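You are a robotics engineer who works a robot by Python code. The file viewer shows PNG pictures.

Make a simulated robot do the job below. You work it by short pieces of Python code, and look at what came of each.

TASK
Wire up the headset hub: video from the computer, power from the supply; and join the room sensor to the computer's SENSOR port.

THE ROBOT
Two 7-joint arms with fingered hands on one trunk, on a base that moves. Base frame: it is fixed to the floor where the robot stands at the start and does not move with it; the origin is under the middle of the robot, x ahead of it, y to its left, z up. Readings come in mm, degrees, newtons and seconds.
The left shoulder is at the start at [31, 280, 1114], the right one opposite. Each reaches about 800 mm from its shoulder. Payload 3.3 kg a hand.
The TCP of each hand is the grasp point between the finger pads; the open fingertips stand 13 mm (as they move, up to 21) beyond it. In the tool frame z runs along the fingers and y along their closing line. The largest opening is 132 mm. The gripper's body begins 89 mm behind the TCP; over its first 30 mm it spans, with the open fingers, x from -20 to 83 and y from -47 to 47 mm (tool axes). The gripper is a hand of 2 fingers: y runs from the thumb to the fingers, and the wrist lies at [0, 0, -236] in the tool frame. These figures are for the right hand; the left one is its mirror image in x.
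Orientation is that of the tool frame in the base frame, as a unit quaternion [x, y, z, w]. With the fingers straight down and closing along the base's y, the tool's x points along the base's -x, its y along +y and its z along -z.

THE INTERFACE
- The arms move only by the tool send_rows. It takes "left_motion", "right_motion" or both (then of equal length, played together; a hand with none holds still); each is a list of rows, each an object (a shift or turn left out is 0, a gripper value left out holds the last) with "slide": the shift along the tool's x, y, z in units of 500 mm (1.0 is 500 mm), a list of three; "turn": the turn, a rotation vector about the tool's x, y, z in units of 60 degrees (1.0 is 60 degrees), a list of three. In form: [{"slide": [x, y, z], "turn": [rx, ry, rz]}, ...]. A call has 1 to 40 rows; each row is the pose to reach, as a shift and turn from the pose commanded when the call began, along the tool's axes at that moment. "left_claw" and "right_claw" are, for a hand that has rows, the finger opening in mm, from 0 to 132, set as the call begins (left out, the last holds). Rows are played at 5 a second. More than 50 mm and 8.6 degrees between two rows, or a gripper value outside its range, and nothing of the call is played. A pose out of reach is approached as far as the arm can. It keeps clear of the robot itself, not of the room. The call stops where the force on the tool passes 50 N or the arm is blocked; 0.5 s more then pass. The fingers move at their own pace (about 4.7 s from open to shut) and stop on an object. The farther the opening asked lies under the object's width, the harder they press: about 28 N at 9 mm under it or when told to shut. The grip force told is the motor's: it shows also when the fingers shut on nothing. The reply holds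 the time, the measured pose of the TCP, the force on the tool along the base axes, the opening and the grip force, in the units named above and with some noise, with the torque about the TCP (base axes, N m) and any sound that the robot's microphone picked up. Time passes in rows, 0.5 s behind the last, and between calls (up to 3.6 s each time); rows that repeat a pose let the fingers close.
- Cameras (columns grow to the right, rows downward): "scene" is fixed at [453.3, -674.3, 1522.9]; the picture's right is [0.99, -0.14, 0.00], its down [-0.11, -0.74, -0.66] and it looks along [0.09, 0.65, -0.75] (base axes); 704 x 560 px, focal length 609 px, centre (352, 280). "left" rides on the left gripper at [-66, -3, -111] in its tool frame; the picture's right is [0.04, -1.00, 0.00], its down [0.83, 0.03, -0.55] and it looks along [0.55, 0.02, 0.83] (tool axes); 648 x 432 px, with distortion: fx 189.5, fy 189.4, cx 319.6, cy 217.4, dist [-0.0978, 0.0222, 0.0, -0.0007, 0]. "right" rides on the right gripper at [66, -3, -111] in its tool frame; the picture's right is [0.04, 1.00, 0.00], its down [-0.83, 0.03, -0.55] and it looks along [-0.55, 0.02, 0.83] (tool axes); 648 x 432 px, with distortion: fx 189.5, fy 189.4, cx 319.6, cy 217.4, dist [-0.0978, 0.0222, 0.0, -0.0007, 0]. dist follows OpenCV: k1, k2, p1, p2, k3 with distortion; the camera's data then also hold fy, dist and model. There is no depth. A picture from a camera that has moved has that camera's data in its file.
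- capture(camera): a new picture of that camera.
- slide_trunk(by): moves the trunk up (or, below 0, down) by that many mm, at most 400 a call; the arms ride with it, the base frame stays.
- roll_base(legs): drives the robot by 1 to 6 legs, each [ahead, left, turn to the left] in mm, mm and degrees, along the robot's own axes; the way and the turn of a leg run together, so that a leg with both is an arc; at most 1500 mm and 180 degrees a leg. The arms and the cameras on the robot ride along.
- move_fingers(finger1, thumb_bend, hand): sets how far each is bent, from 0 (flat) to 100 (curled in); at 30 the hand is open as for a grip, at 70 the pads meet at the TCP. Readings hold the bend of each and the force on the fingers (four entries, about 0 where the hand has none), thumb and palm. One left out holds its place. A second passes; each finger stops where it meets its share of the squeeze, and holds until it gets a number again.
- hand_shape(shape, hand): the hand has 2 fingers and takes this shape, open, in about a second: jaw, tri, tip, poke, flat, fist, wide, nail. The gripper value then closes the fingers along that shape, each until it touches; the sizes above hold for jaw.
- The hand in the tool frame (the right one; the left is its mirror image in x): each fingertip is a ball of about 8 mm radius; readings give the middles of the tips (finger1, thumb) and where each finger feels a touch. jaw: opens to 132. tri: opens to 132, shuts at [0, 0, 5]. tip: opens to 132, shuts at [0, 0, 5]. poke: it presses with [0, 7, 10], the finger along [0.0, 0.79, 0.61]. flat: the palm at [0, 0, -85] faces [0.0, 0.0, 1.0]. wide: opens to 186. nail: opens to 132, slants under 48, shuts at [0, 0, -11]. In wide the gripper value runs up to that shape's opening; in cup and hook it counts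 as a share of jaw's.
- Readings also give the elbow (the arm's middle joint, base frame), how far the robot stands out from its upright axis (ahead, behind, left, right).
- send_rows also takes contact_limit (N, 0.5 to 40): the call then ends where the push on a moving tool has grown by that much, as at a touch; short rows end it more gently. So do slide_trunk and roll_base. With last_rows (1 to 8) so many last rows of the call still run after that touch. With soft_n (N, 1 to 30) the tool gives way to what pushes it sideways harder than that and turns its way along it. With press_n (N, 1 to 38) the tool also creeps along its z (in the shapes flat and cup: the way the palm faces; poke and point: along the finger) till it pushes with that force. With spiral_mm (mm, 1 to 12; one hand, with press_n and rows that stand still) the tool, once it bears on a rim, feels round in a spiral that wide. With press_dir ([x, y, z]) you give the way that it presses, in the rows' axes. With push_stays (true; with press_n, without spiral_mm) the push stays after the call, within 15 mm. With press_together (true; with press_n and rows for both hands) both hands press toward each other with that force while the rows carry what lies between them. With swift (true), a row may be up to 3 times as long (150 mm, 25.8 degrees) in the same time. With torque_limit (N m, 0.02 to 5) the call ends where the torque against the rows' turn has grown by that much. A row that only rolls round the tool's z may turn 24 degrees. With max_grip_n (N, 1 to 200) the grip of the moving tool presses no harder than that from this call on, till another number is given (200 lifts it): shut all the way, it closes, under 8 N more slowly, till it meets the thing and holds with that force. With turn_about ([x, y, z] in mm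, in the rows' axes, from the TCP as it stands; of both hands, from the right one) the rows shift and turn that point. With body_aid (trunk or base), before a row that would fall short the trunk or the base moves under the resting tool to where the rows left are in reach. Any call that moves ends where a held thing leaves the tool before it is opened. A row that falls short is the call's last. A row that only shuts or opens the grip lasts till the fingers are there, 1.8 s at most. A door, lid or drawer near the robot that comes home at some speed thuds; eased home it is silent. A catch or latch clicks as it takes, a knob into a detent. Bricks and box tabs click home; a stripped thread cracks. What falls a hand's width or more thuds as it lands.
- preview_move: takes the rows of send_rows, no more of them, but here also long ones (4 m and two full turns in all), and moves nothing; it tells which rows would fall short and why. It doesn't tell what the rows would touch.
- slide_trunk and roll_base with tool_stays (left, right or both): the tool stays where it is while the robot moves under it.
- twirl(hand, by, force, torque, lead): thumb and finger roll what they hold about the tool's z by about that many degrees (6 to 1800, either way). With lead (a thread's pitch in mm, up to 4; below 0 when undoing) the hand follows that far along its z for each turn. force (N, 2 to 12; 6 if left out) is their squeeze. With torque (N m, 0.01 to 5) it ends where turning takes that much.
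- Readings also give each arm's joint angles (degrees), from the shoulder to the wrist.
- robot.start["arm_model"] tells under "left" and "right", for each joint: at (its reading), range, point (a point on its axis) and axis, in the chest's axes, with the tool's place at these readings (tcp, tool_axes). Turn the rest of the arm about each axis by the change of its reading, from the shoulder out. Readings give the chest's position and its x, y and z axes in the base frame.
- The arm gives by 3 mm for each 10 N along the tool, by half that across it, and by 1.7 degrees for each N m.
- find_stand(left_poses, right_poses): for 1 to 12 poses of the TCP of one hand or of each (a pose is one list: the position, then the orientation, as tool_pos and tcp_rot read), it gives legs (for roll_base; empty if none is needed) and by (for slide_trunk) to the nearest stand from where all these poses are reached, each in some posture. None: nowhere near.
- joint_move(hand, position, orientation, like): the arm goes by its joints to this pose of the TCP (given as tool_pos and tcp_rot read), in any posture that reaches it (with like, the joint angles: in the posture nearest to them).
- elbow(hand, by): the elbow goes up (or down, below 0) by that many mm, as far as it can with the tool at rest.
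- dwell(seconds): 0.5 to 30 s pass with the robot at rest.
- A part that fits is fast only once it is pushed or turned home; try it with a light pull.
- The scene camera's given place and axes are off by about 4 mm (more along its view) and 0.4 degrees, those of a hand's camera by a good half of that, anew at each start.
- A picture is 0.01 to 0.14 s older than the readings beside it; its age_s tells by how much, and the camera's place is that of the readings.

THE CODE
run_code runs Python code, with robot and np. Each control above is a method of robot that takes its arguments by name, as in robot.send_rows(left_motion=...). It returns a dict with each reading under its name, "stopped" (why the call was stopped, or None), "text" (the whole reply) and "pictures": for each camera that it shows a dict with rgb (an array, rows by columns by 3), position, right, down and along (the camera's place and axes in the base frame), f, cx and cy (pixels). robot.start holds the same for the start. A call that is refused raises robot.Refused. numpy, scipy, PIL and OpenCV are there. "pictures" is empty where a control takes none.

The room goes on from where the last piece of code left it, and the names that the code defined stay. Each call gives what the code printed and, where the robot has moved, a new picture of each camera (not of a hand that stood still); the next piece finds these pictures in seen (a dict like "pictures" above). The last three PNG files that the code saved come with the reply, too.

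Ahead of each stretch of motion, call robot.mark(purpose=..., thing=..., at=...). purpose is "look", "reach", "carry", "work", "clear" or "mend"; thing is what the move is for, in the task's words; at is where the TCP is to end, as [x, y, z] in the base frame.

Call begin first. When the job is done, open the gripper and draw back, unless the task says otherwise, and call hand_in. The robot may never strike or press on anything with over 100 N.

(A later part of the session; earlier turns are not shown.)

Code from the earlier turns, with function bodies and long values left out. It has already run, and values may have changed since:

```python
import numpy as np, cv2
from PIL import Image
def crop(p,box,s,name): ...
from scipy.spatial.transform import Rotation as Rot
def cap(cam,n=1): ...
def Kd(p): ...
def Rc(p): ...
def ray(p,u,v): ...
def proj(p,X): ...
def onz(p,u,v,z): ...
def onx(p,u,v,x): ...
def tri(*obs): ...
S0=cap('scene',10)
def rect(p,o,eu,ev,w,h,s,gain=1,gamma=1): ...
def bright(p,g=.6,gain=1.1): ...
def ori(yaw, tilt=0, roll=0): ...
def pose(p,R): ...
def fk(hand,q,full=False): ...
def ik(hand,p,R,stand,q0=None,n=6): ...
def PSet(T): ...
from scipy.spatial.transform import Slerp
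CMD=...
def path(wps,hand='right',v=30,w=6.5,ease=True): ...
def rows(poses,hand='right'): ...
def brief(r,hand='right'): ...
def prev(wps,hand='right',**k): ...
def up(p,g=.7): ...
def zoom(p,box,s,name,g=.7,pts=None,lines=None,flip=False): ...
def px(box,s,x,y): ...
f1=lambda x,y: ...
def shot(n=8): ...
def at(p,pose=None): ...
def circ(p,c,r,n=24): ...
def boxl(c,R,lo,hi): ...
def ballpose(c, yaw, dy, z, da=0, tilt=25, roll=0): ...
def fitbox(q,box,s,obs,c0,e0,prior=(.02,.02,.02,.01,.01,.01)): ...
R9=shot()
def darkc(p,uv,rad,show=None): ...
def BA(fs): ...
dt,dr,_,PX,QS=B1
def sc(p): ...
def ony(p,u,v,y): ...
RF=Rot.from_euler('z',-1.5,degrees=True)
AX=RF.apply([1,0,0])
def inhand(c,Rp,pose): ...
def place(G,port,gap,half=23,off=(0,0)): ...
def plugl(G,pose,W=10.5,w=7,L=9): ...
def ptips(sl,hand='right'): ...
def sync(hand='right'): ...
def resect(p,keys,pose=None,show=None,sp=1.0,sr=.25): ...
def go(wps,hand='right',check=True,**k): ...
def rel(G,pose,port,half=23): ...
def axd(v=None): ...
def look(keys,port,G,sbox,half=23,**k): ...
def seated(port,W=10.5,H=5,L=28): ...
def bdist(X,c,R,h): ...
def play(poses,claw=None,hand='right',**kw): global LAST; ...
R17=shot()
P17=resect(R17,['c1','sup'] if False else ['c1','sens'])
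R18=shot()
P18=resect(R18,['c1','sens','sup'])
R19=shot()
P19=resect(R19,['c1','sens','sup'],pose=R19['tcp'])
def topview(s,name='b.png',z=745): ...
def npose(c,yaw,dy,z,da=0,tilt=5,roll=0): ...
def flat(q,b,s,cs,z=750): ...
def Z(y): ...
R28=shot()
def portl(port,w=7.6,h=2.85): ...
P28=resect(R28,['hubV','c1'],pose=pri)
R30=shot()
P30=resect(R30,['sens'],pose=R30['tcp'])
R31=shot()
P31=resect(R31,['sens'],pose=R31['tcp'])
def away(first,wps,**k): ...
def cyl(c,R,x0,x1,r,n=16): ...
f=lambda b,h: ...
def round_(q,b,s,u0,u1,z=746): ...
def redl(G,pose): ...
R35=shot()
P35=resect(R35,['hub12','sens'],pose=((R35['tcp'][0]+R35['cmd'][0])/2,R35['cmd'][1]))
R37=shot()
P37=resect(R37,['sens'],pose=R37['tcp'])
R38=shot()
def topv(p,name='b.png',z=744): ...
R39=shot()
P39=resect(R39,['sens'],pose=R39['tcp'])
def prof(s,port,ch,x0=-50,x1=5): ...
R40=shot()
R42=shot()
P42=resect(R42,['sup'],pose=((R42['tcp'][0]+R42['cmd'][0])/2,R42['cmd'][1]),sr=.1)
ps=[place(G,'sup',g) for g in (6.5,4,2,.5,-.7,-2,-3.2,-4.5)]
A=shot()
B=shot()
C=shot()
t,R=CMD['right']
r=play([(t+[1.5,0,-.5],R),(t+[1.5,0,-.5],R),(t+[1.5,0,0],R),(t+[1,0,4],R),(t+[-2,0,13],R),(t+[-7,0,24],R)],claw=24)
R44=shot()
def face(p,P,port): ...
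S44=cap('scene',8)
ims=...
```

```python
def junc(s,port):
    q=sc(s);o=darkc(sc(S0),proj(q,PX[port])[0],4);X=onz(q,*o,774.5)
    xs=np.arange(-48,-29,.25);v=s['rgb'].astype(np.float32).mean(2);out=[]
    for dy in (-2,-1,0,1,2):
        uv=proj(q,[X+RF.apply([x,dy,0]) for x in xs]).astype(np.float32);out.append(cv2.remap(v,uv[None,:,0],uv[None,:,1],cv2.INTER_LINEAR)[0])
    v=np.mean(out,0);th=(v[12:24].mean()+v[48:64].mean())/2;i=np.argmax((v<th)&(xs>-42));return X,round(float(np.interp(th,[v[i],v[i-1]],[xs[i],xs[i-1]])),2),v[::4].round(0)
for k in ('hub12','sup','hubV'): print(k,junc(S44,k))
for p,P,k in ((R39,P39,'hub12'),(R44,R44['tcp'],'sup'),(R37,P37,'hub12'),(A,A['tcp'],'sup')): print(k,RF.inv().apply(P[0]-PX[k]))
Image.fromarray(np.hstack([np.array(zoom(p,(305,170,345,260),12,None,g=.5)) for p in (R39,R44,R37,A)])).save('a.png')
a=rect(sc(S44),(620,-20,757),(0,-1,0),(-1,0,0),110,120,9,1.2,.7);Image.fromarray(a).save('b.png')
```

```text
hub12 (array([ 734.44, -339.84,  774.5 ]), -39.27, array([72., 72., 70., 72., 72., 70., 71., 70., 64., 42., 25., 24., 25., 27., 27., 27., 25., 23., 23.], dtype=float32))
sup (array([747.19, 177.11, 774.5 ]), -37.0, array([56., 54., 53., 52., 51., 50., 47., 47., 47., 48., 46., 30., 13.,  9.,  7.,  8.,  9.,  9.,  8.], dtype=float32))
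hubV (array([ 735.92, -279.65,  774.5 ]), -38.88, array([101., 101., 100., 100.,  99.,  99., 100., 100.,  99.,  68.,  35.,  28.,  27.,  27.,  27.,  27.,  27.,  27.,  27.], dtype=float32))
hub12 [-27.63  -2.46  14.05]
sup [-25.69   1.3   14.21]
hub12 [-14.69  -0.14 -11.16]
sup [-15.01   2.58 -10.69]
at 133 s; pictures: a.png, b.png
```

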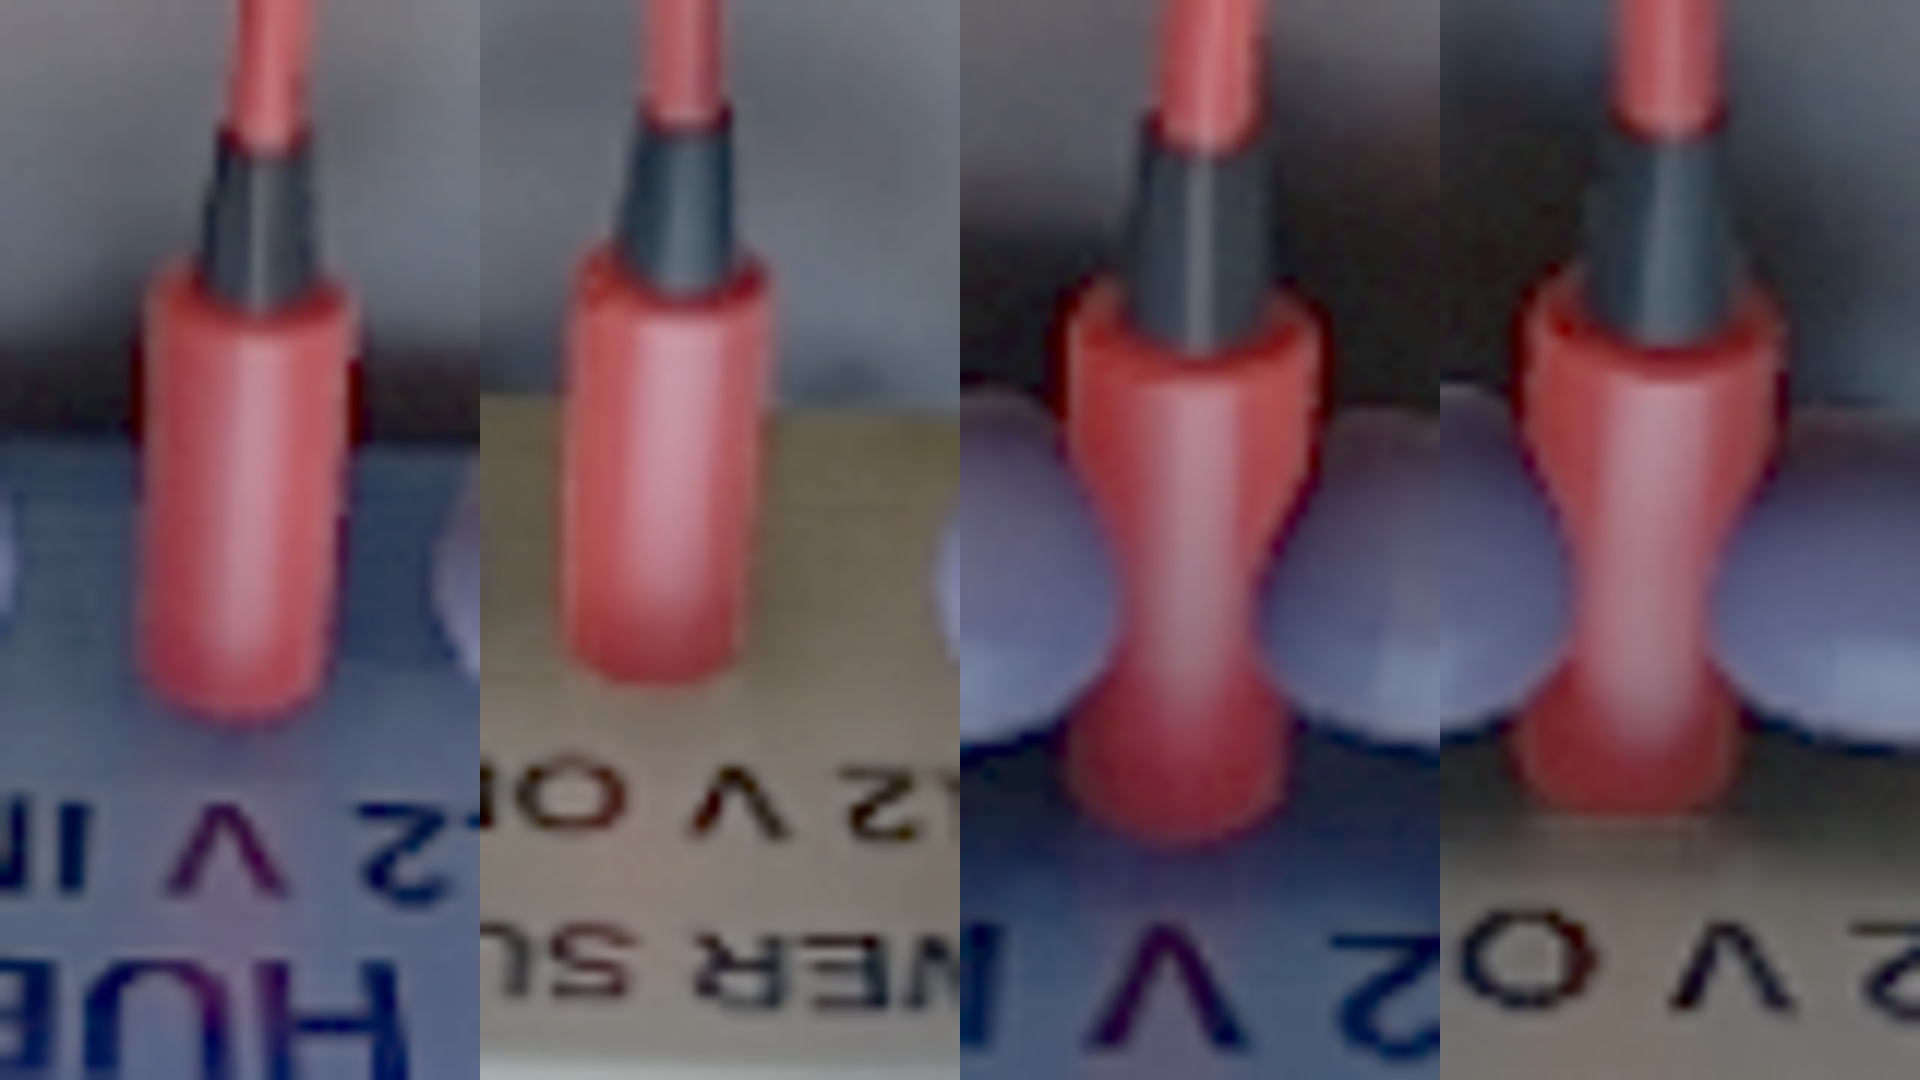

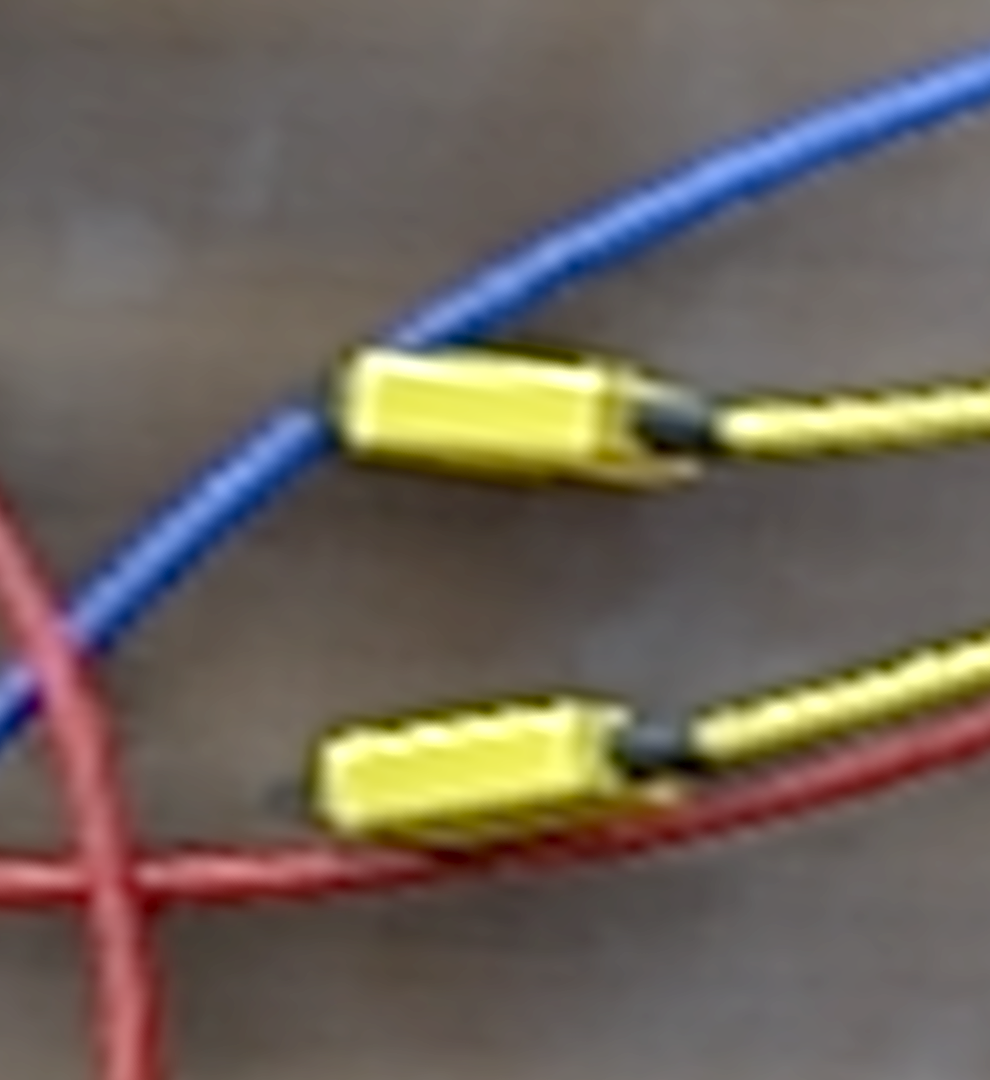

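```python
y2=[575.3,-71.8]
w=ballpose(y2,86,0,776,-1,tilt=9)
robot.mark(purpose='reach',thing='sensor cable plug',at=[float(x) for x in w[0]])
r=robot.hand_shape(shape='jaw',hand='right');LAST=r
t,R=CMD['right']
r=go([([680,150,808],ori(8,4)),([600,-20,805],ori(70,9)),w],claw=24,v=19,w=6)
R45=shot()
zoom(at(R45,R45['cmd']),(250,120,410,240),8,'a.png',lines=boxl(np.array(y2+[749]),Z(86),(-14,-5,-9),(14,5,9)))
```

```text
t 138.2 stopped None
{'tool_pos': [573.6, -73.7, 781.0], 'tcp_rot': [-0.677, 0.731, 0.057, 0.055], 'contact_force': [0.1, -0.1, -0.3], 'torque': [0.01, 0.0, 0.03], 'opening': 23.9, 'grip_force': 0.0, 'shape': 'jaw', 'bend': [63.0, 62.0], 'finger forces': [0.1, 0.1, 0.0, 0.1, 0.0, 0.0], 'fingertips': [[0.1, 19.7, 4.9], [-0.2, -21.5, 5.2]], 'joint angles': [120.7, 86.9, -127.0, 107.8, -74.0, 4.7, -41.2]}
>> right joints allow a turn about the tool's z of: [210.0, -130.0]
err [-1.2 -0.1 -0.2] [ 0.11  0.5  -0.35]
at 138 s; pictures: scene, right, a.png
```

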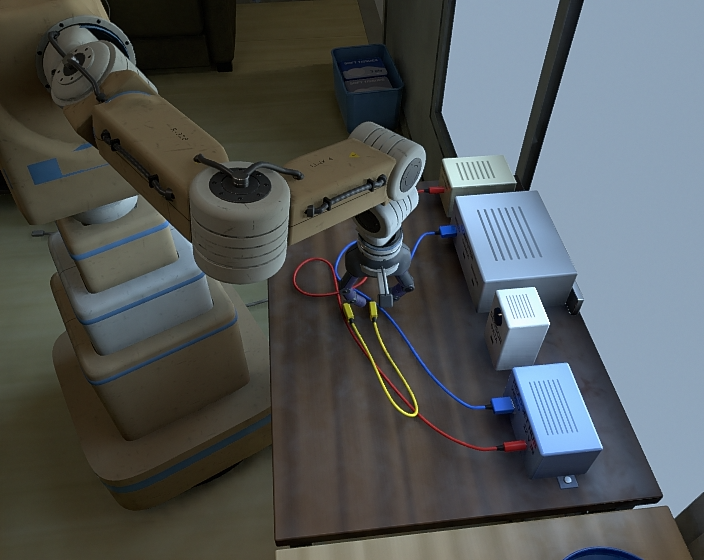

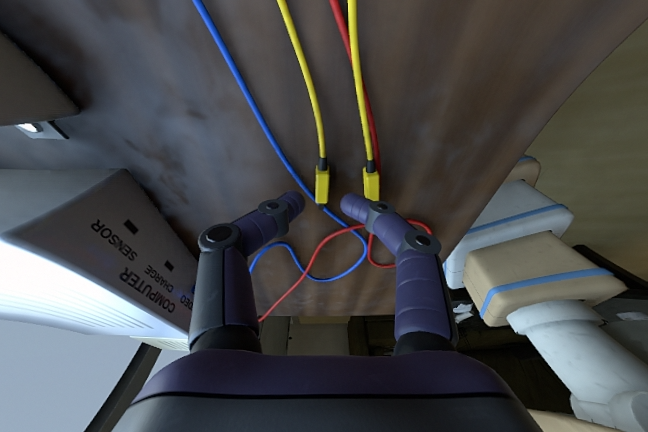

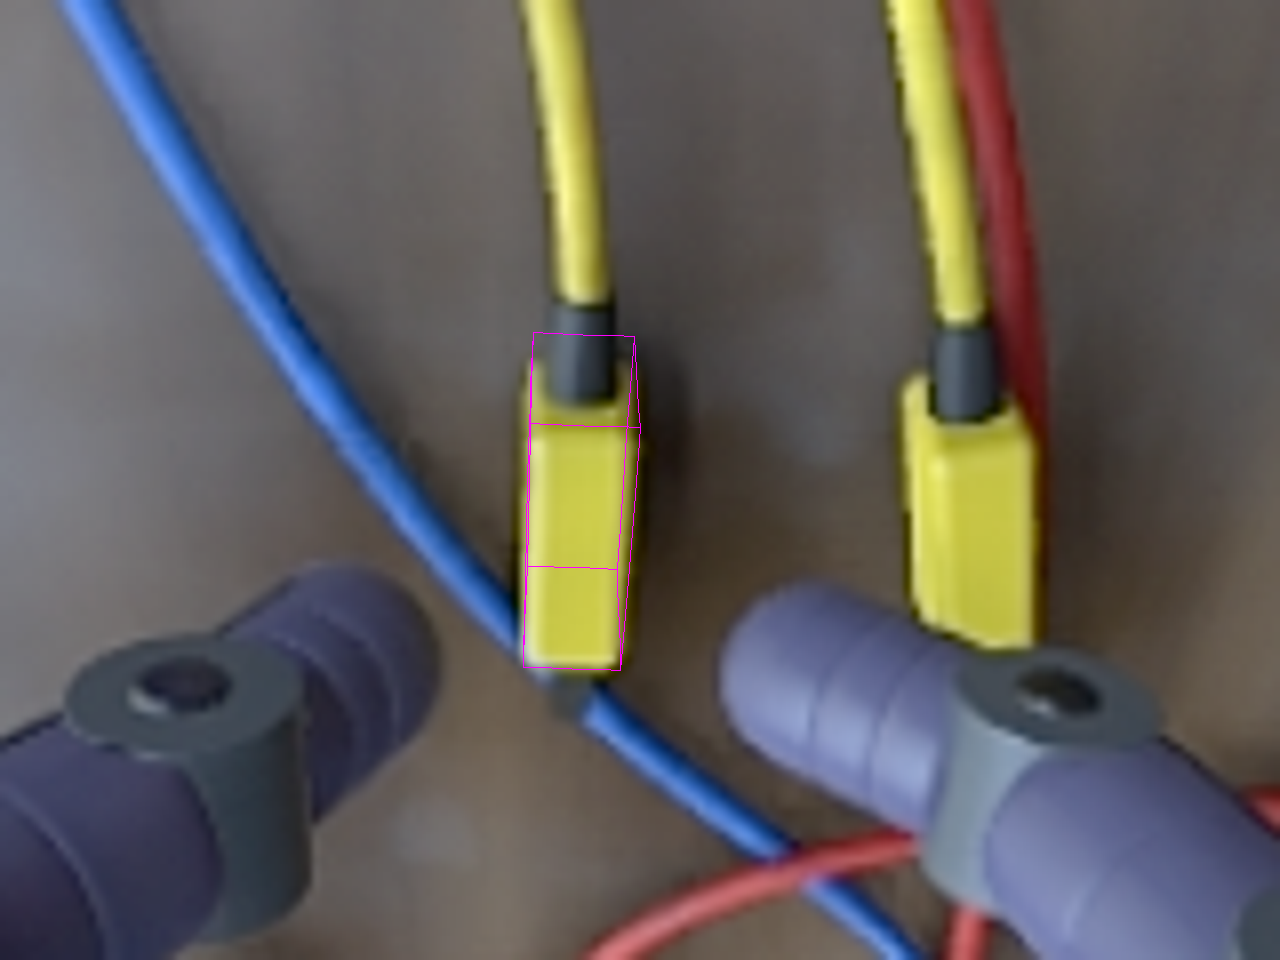

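```python
w=ballpose(y2,86,0,755,-1.5,tilt=9)
robot.mark(purpose='reach',thing='sensor cable plug',at=[float(x) for x in w[0]])
r=go([w],v=8,claw=19)
r=go([],hold=1,claw=0,max_grip_n=10)
assert r['right_opening']>3 and r['right_finger forces'][0]>4
LAY=[668,-102]
wp=[(w[0]+[3,0,16],w[1]),(ballpose(LAY,54,14,770,-1.5,tilt=9)[0],ori(58,9)),ballpose(LAY,54,0,755.2,-1.5,tilt=9)]
robot.mark(purpose='carry',thing='sensor cable plug (to lay it flat before the sensor)',at=[float(x) for x in wp[-1][0]])
r=go(wp,v=13,w=6)
R46=shot();zoom(R46,(250,120,410,240),8,'a.png')
```

```text
t 139.6 stopped None
{'tool_pos': [576.1, -73.8, 760.5], 'tcp_rot': [-0.677, 0.731, 0.054, 0.057], 'contact_force': [0.0, 0.0, 1.3], 'torque': [-0.02, 0.0, -0.04], 'opening': 19.9, 'grip_force': 0.0, 'shape': 'jaw', 'bend': [65.0, 64.0], 'finger forces': [0.0, 0.0, 0.1, 0.0, 0.0, 0.0], 'fingertips': [[0.4, 17.1, 5.2], [-0.1, -17.4, 4.4]], 'joint angles': [116.9, 86.1, -128.8, 106.5, -68.6, 3.3, -42.2]}
>> right joints allow a turn about the tool's z of: [210.0, -130.0]
err [1.4 0.3 0.3] [ 0.02  0.1  -0.38]
t 140.8 stopped None
{'tool_pos': [576.1, -73.5, 760.5], 'tcp_rot': [-0.677, 0.731, 0.054, 0.058], 'contact_force': [0.5, 0.8, -0.1], 'mean force': [-0.16, -0.08, 0.14], 'torque': [0.01, -0.02, -0.02], 'opening': 8.7, 'grip_force': 9.8, 'shape': 'jaw', 'bend': [69.0, 67.0], 'finger forces': [8.2, 0.0, 0.0, 0.0, 8.3, 0.1], 'fingertips': [[0.3, 10.9, 3.6], [-0.2, -11.3, 4.0]], 'touch': [[-0.7, 4.7, 3.6], [0.5, -5.7, 4.2]], 'joint angles': [116.9, 86.1, -128.7, 106.5, -68.6, 3.3, -42.2]}
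>> right joints allow a turn about the tool's z of: [210.0, -130.0]
err [1.4 0.6 0.3] [ 0.1   0.02 -0.39]
t 143.3 stopped None
{'tool_pos': [665.6, -103.5, 760.5], 'tcp_rot': [-0.452, 0.889, 0.036, 0.07], 'contact_force': [0.6, -0.1, -0.1], 'torque': [0.03, -0.02, 0.01], 'opening': 8.5, 'grip_force': 10.5, 'shape': 'jaw', 'bend': [69.0, 68.0], 'finger forces': [8.4, 0.1, 0.1, 0.0, 8.4, 0.0], 'fingertips': [[0.3, 10.9, 3.6], [-0.2, -11.3, 4.0]], 'touch': [[-0.4, 5.1, 4.1], [0.1, -5.4, 4.3]], 'joint angles': [109.0, 75.4, -125.5, 83.3, -62.1, 9.4, -21.1]}
>> right joints allow a turn about the tool's z of: [200.0, -150.0]
err [-0.7  0.1  0.1] [ 0.05  0.02 -0.1 ]
at 143 s; pictures: scene, right, a.png
```

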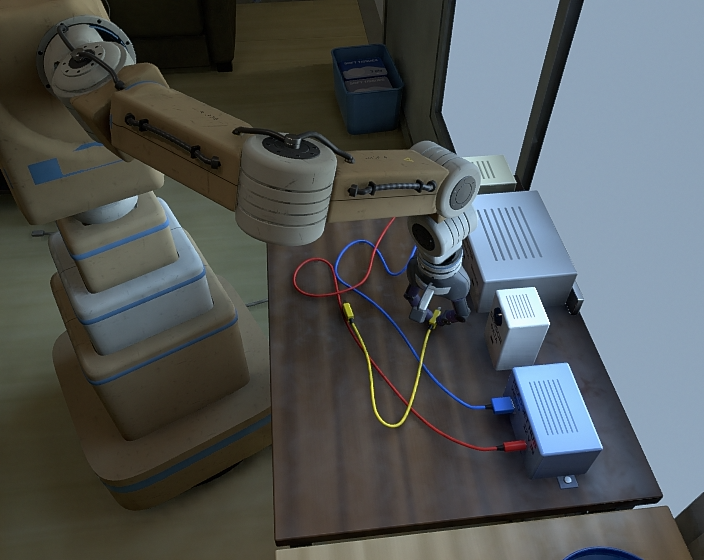

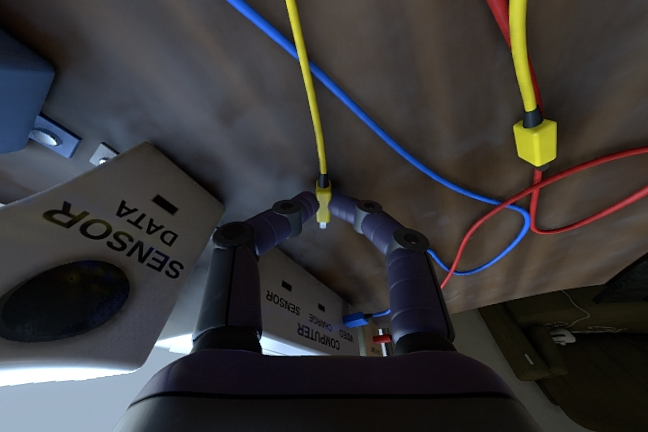

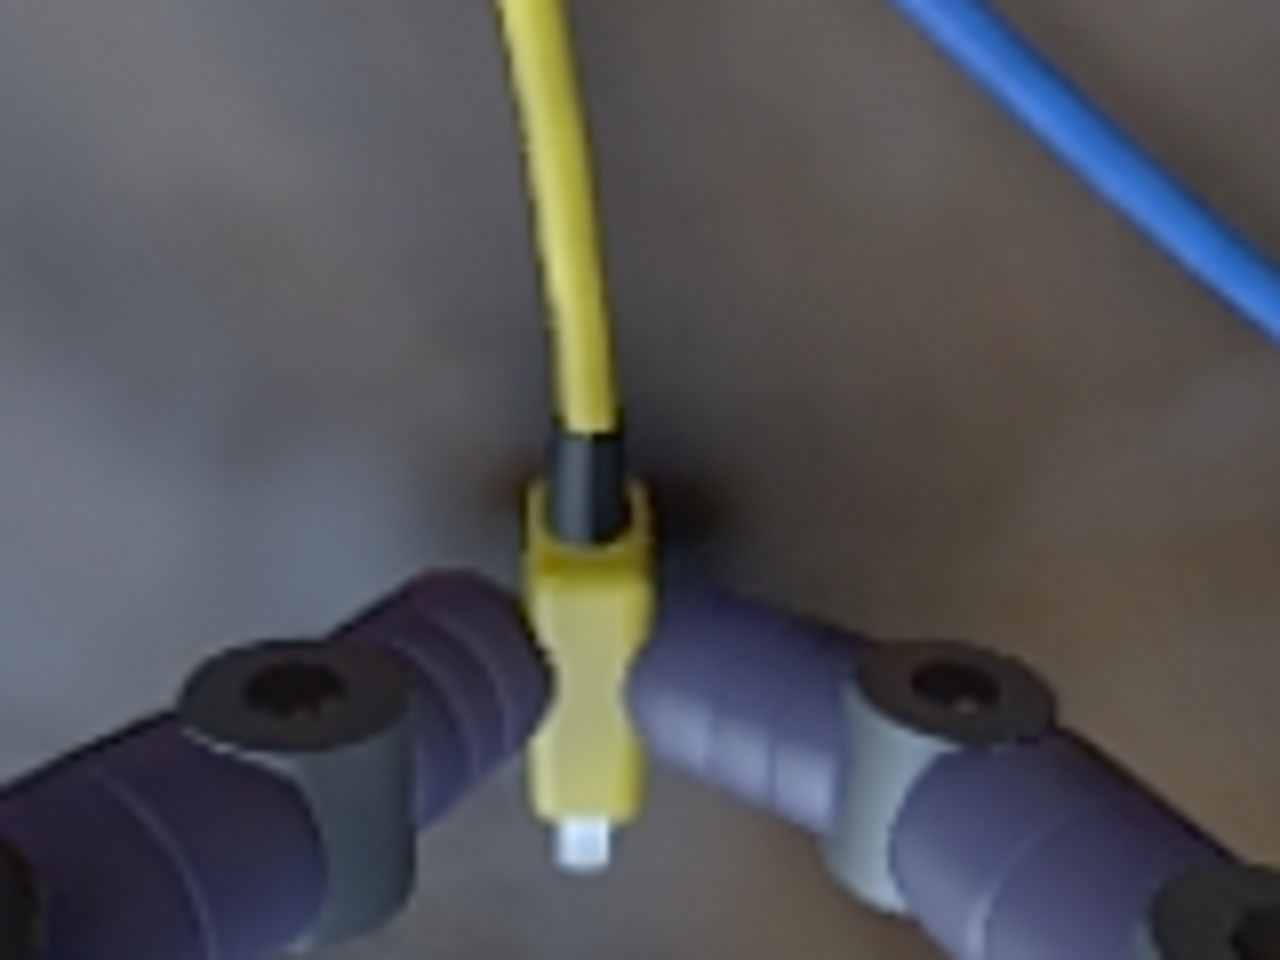

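```python
f=lambda dy,z: ballpose(LAY,54,dy,z,-2.5,tilt=9)
wp=[f(2,755.5),f(12,758),f(22,759),f(30,760.5),f(28,764.5),f(21,765)]
ps=[CMD['right']]+path(wp,v=3.6)
robot.mark(purpose='work',thing='sensor cable plug (tip it flat)',at=[float(x) for x in wp[-1][0]])
r=play(ps,claw=34)
R47=shot();zoom(R47,(250,120,410,240),8,'a.png')
```

```text
t 147.3 stopped None
{'tool_pos': [648.8, -92.5, 772.1], 'tcp_rot': [-0.452, 0.889, 0.036, 0.07], 'contact_force': [0.5, -0.1, -0.5], 'torque': [-0.02, 0.01, 0.02], 'opening': 34.8, 'grip_force': 0.0, 'shape': 'jaw', 'bend': [60.0, 59.0], 'finger forces': [0.0, 0.0, 0.1, 0.1, 0.0, 0.0], 'fingertips': [[0.1, 25.6, 5.0], [0.3, -24.5, 3.7]], 'joint angles': [111.2, 78.5, -123.2, 90.7, -65.9, 6.1, -17.6]}
>> right joints allow a turn about the tool's z of: [190.0, -150.0]
err [ 0.1 -0.4  1.9] [ 0.05  0.02 -0.1 ]
at 147 s; pictures: scene, right, a.png
```

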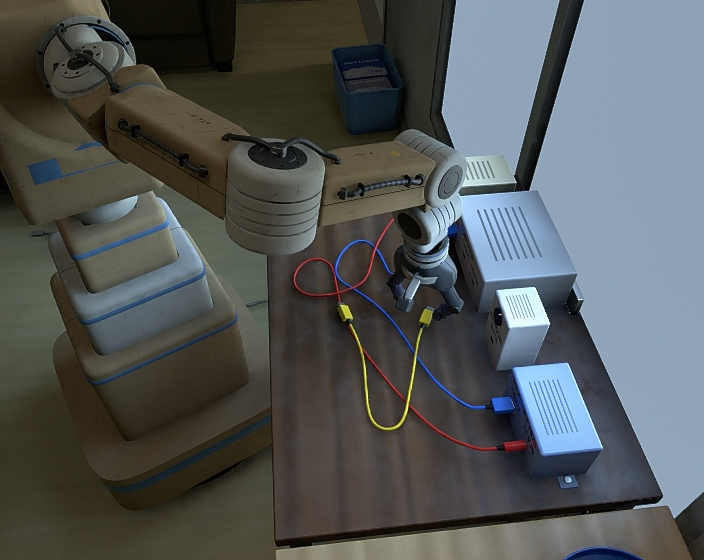

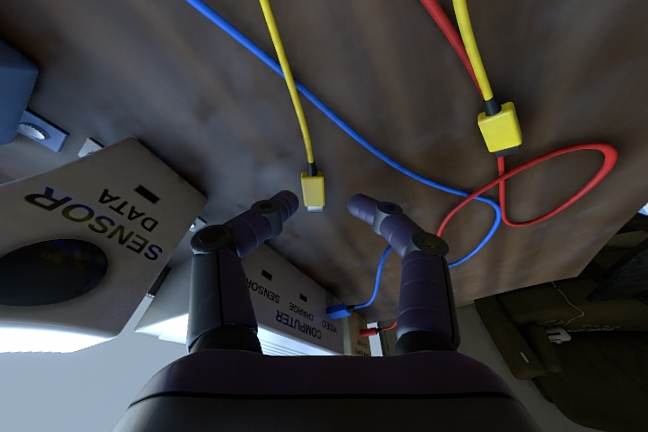

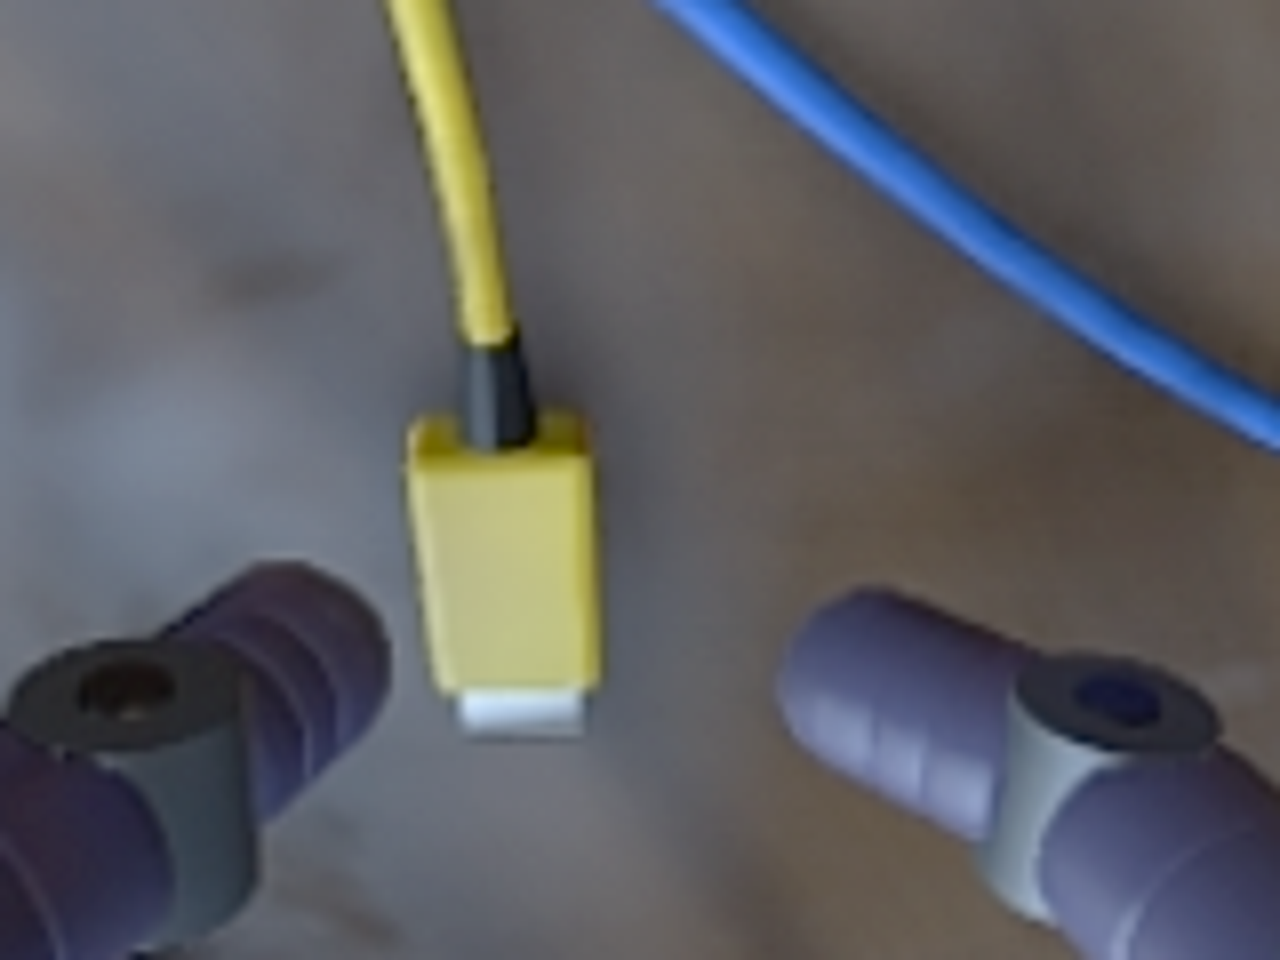

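```python
CMD['right']=(CMD['right'][0]+[0,0,.5],CMD['right'][1])
cy,yy=flat(at(R47,CMD['right']),(250,120),8,[(435,696),(603,692),(597,455),(405,468)])
w=npose(cy,yy,0,750,-2.5,tilt=9)
robot.mark(purpose='reach',thing='sensor cable plug',at=[float(x) for x in w[0]])
r=robot.hand_shape(shape='nail',hand='right');LAST=r
t,R=CMD['right'];S=Slerp([0,1],Rot.concatenate([R,w[1]]));e=np.r_[w[0][:2],760]
ps=[(t+(e-t)*s,S(s)) for s in np.linspace(1/15,1,15)]+[(np.r_[w[0][:2],z],w[1]) for z in (757,752,746,741.5,w[0][2])]
r=play(ps,claw=31)
R48=shot()
zoom(at(R48,R48['cmd']),(240,140,400,260),8,'a.png',lines=boxl(cy,Z(yy),(-14,-9,-10),(14,9,0)))
```

```text
[656.48 -93.02 750.  ] 58.50599530742823 [26.69 17.08 27.45 17.32]
t 152.6 stopped None
{'tool_pos': [655.6, -93.5, 738.1], 'tcp_rot': [-0.487, 0.87, 0.041, 0.068], 'contact_force': [0.2, -0.3, 0.1], 'torque': [0.01, 0.0, 0.02], 'opening': 33.1, 'grip_force': 0.0, 'shape': 'nail', 'bend': [65.0, 50.0], 'finger forces': [0.1, 0.1, 0.0, 0.0, 0.1, 0.0], 'fingertips': [[0.2, 24.4, -11.1], [-0.2, -24.4, -11.0]], 'joint angles': [104.0, 75.0, -124.6, 84.8, -58.1, 8.7, -23.5]}
>> right joints allow a turn about the tool's z of: [200.0, -150.0]
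err [-0.3  0.1 -0.8] [ 0.24  0.2  -0.01]
at 153 s; pictures: scene, right, a.png
```

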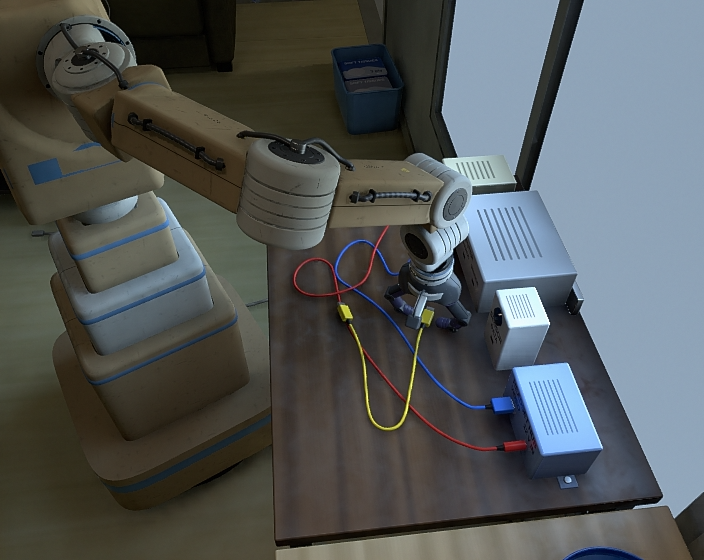

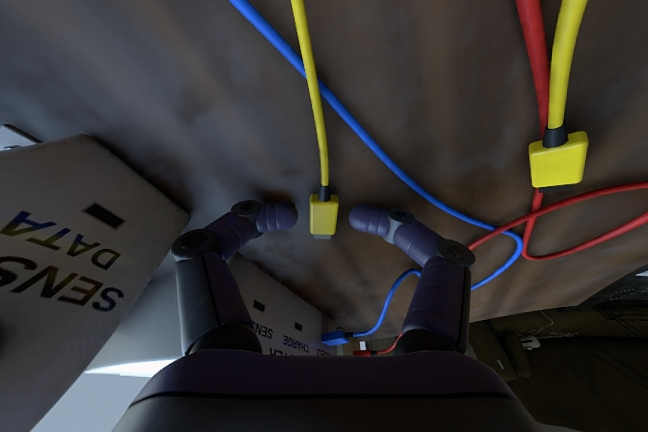

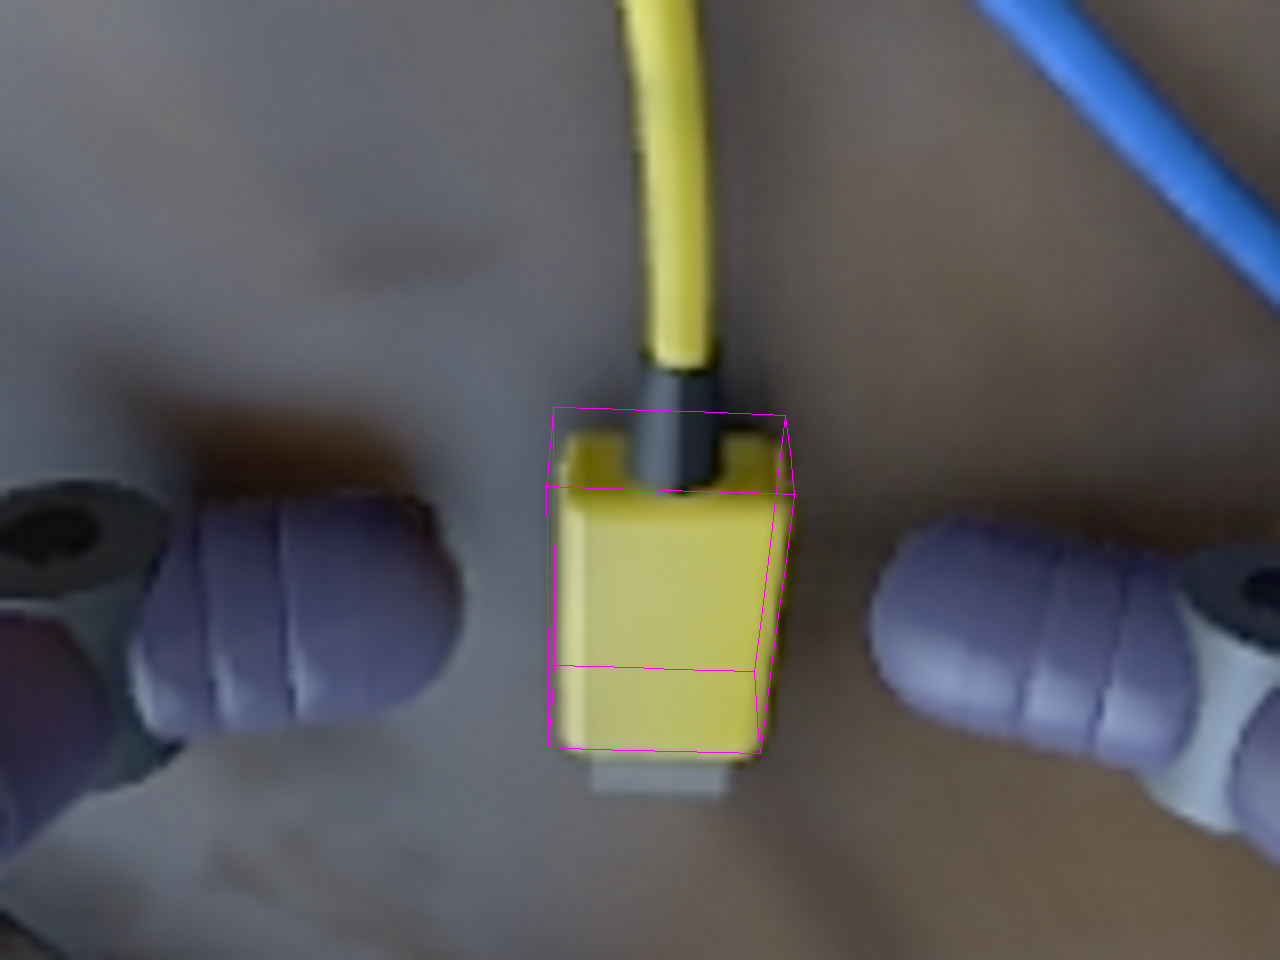

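```python
DZ=axd(np.array([0,0,-1.]))
r=go([],hold=4,press_n=4,press_dir=DZ)
r=go([],hold=4,claw=0,press_n=4,press_dir=DZ,max_grip_n=20)
R49=shot()
zoom(R49,(275,175,360,270),12,'a.png')
```

```text
t 153.9 stopped None
{'tool_pos': [656.1, -95.0, 736.7], 'tcp_rot': [-0.487, 0.87, 0.04, 0.068], 'contact_force': [-1.5, -0.2, 3.4], 'mean force': [0.06, -0.3, 1.94], 'torque': [-0.05, -0.06, -0.01], 'opening': 28.5, 'grip_force': 0.0, 'shape': 'nail', 'bend': [67.0, 50.0], 'finger forces': [0.7, 0.1, 0.1, 0.0, 3.1, 0.0], 'fingertips': [[0.2, 21.3, -12.5], [0.0, -22.8, -11.9]], 'touch': [[4.0, 17.3, -4.2], [5.3, -17.1, -4.5]], 'joint angles': [103.7, 75.0, -124.6, 84.6, -57.8, 8.7, -23.6]}
>> right joints allow a turn about the tool's z of: [200.0, -150.0]
err [ 0.2 -1.4 -2.2] [ 0.14  0.14 -0.01]
t 156.3 stopped None
{'tool_pos': [656.8, -94.6, 735.7], 'tcp_rot': [-0.487, 0.87, 0.04, 0.069], 'contact_force': [0.3, 0.0, 4.7], 'mean force': [0.98, -0.31, 3.9], 'torque': [0.0, 0.04, 0.02], 'opening': 13.0, 'grip_force': 19.9, 'shape': 'nail', 'bend': [73.0, 55.0], 'finger forces': [18.5, 0.0, 0.1, 0.0, 18.5, 0.1], 'fingertips': [[-0.4, 12.4, -12.4], [0.6, -15.8, -12.7]], 'touch': [[0.5, 7.7, -8.0], [1.6, -9.9, -8.6]], 'joint angles': [103.6, 75.0, -124.6, 84.5, -57.6, 8.8, -23.7]}
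>> right joints allow a turn about the tool's z of: [200.0, -150.0]
err [ 0.7  0.4 -1. ] [ 0.06 -0.1  -0.  ]
at 156 s; pictures: scene, right, a.png
```

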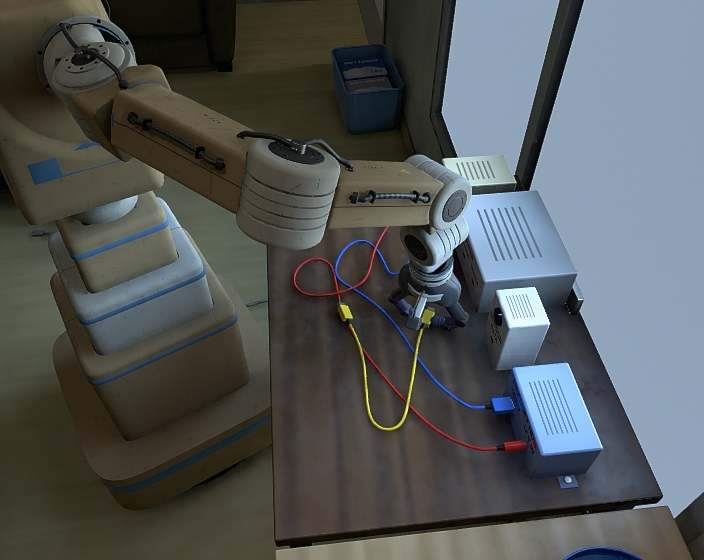

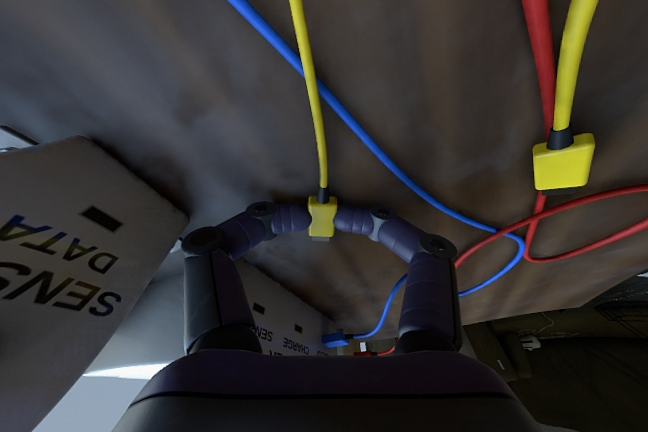

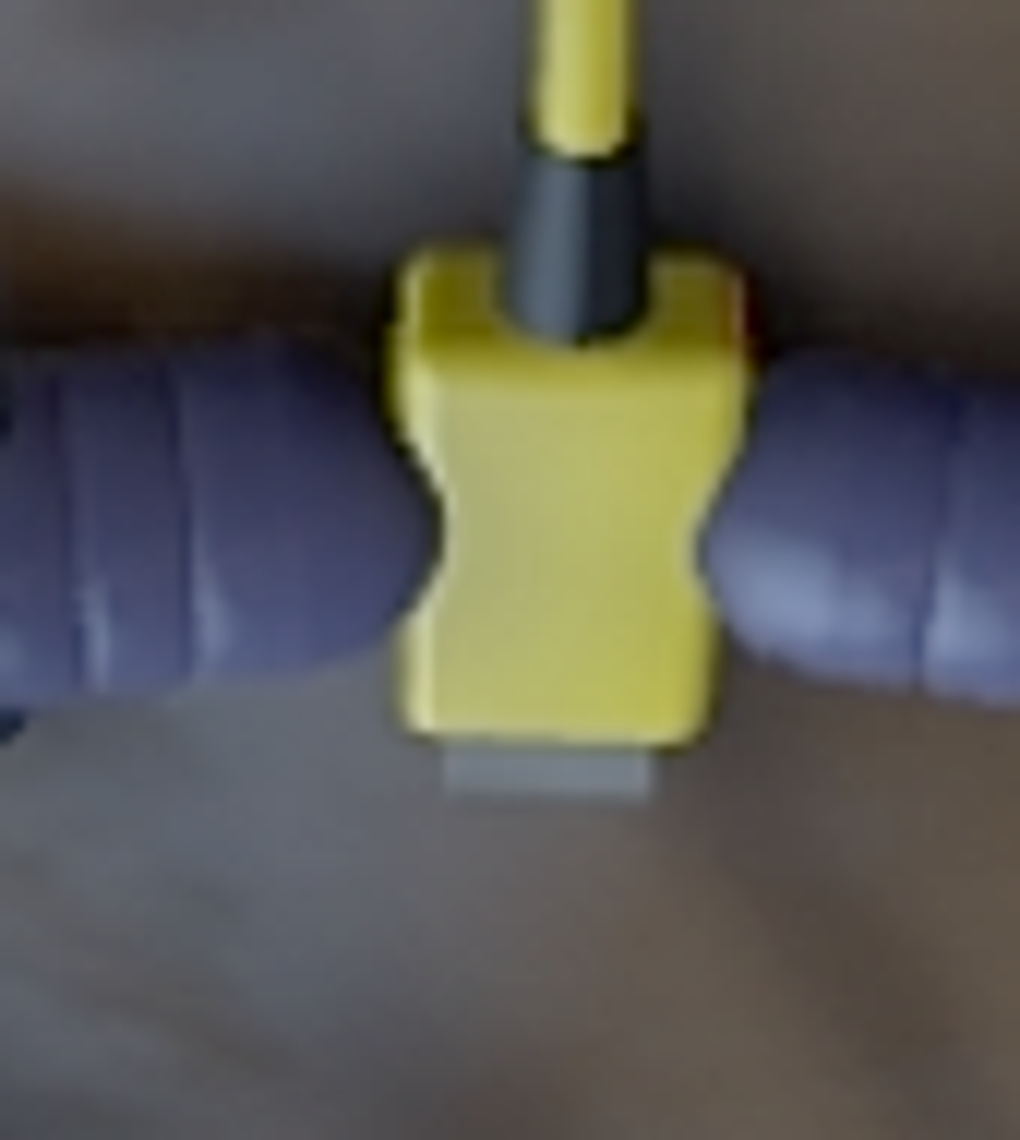

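```python
P=(np.array([656.3,-94.5,736.2]),w[1])
R49=shot()
q=at(R49,P)
c,y=flat(q,(275,175),12,[(400,738),(712,748),(756,345),(392,330)])
G=inhand(c-[0,0,5],Z(y),P);print(G[0],G[1].as_euler('ZYX',degrees=True))
zoom(q,(275,175,370,265),12,'a.png',lines=plugl(G,P,8.75,6,9))
Image.fromarray(bright(R49,.7)).resize((1296,864),Image.BICUBIC).save('b.png')
S=cap('scene');Image.fromarray(bright(S,.8)).resize((1408,1120),Image.BICUBIC).save('c.png')
print(LAST['text'])
```

```text
[657.07 -94.55 750.  ] 59.159530050343776 [28.89 17.45 28.8  17.21]
[-1.73 -0.68 -8.64] [ 179.34   -9.   -179.9 ]
t: 156.3
left_tool_pos: [406.0, 433.7, 1071.7]
left_tcp_rot: [-0.207, 0.978, 0.0, -0.001]
left_contact_force: [0.8, -0.1, -0.4]
left_mean force: [-0.15, 0.16, -0.04]
left_torque: [0.06, -0.05, 0.01]
left_opening: 131.9
left_grip_force: 0.1
left_shape: jaw
left_bend: [30.0, 30.0]
left_finger forces: [0.1, 0.0, 0.1, 0.0, 0.0, 0.0]
left_fingertips: [[-0.1, 73.8, 6.1], [0.3, -75.7, 5.3]]
left_joint angles: [145.3, -7.1, -105.8, 76.2, -83.4, 55.5, -101.1]
left_elbow: [211.3, 542.5, 1339.0]
right_tool_pos: [656.8, -94.6, 735.7]
right_tcp_rot: [-0.487, 0.87, 0.04, 0.069]
right_contact_force: [0.3, 0.0, 4.7]
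right_mean force: [0.98, -0.31, 3.9]
right_torque: [0.0, 0.04, 0.02]
right_opening: 13.0
right_grip_force: 19.9
right_shape: nail
right_bend: [73.0, 55.0]
right_finger forces: [18.5, 0.0, 0.1, 0.0, 18.5, 0.1]
right_fingertips: [[-0.4, 12.4, -12.4], [0.6, -15.8, -12.7]]
right_touch: [[0.5, 7.7, -8.0], [1.6, -9.9, -8.6]]
right_joint angles: [103.6, 75.0, -124.6, 84.5, -57.6, 8.8, -23.7]
right_elbow: [450.2, -197.0, 1118.8]
right joints allow a turn about the tool's z of: [200.0, -150.0]
trunk travel left (down, up): [-400.0, 361.0]
robot x, y, heading: [105.5, 259.2, 24.0]
stands out: [436.0, 312.0, 336.0, 618.0]
chest position: [122.3, 260.8, 1118.2]
chest axes: [[0.9125, 0.4054, -0.055], [-0.4059, 0.9139, 0.0022], [0.0511, 0.0203, 0.9985]]
at 156 s; pictures: a.png, b.png, c.png
```

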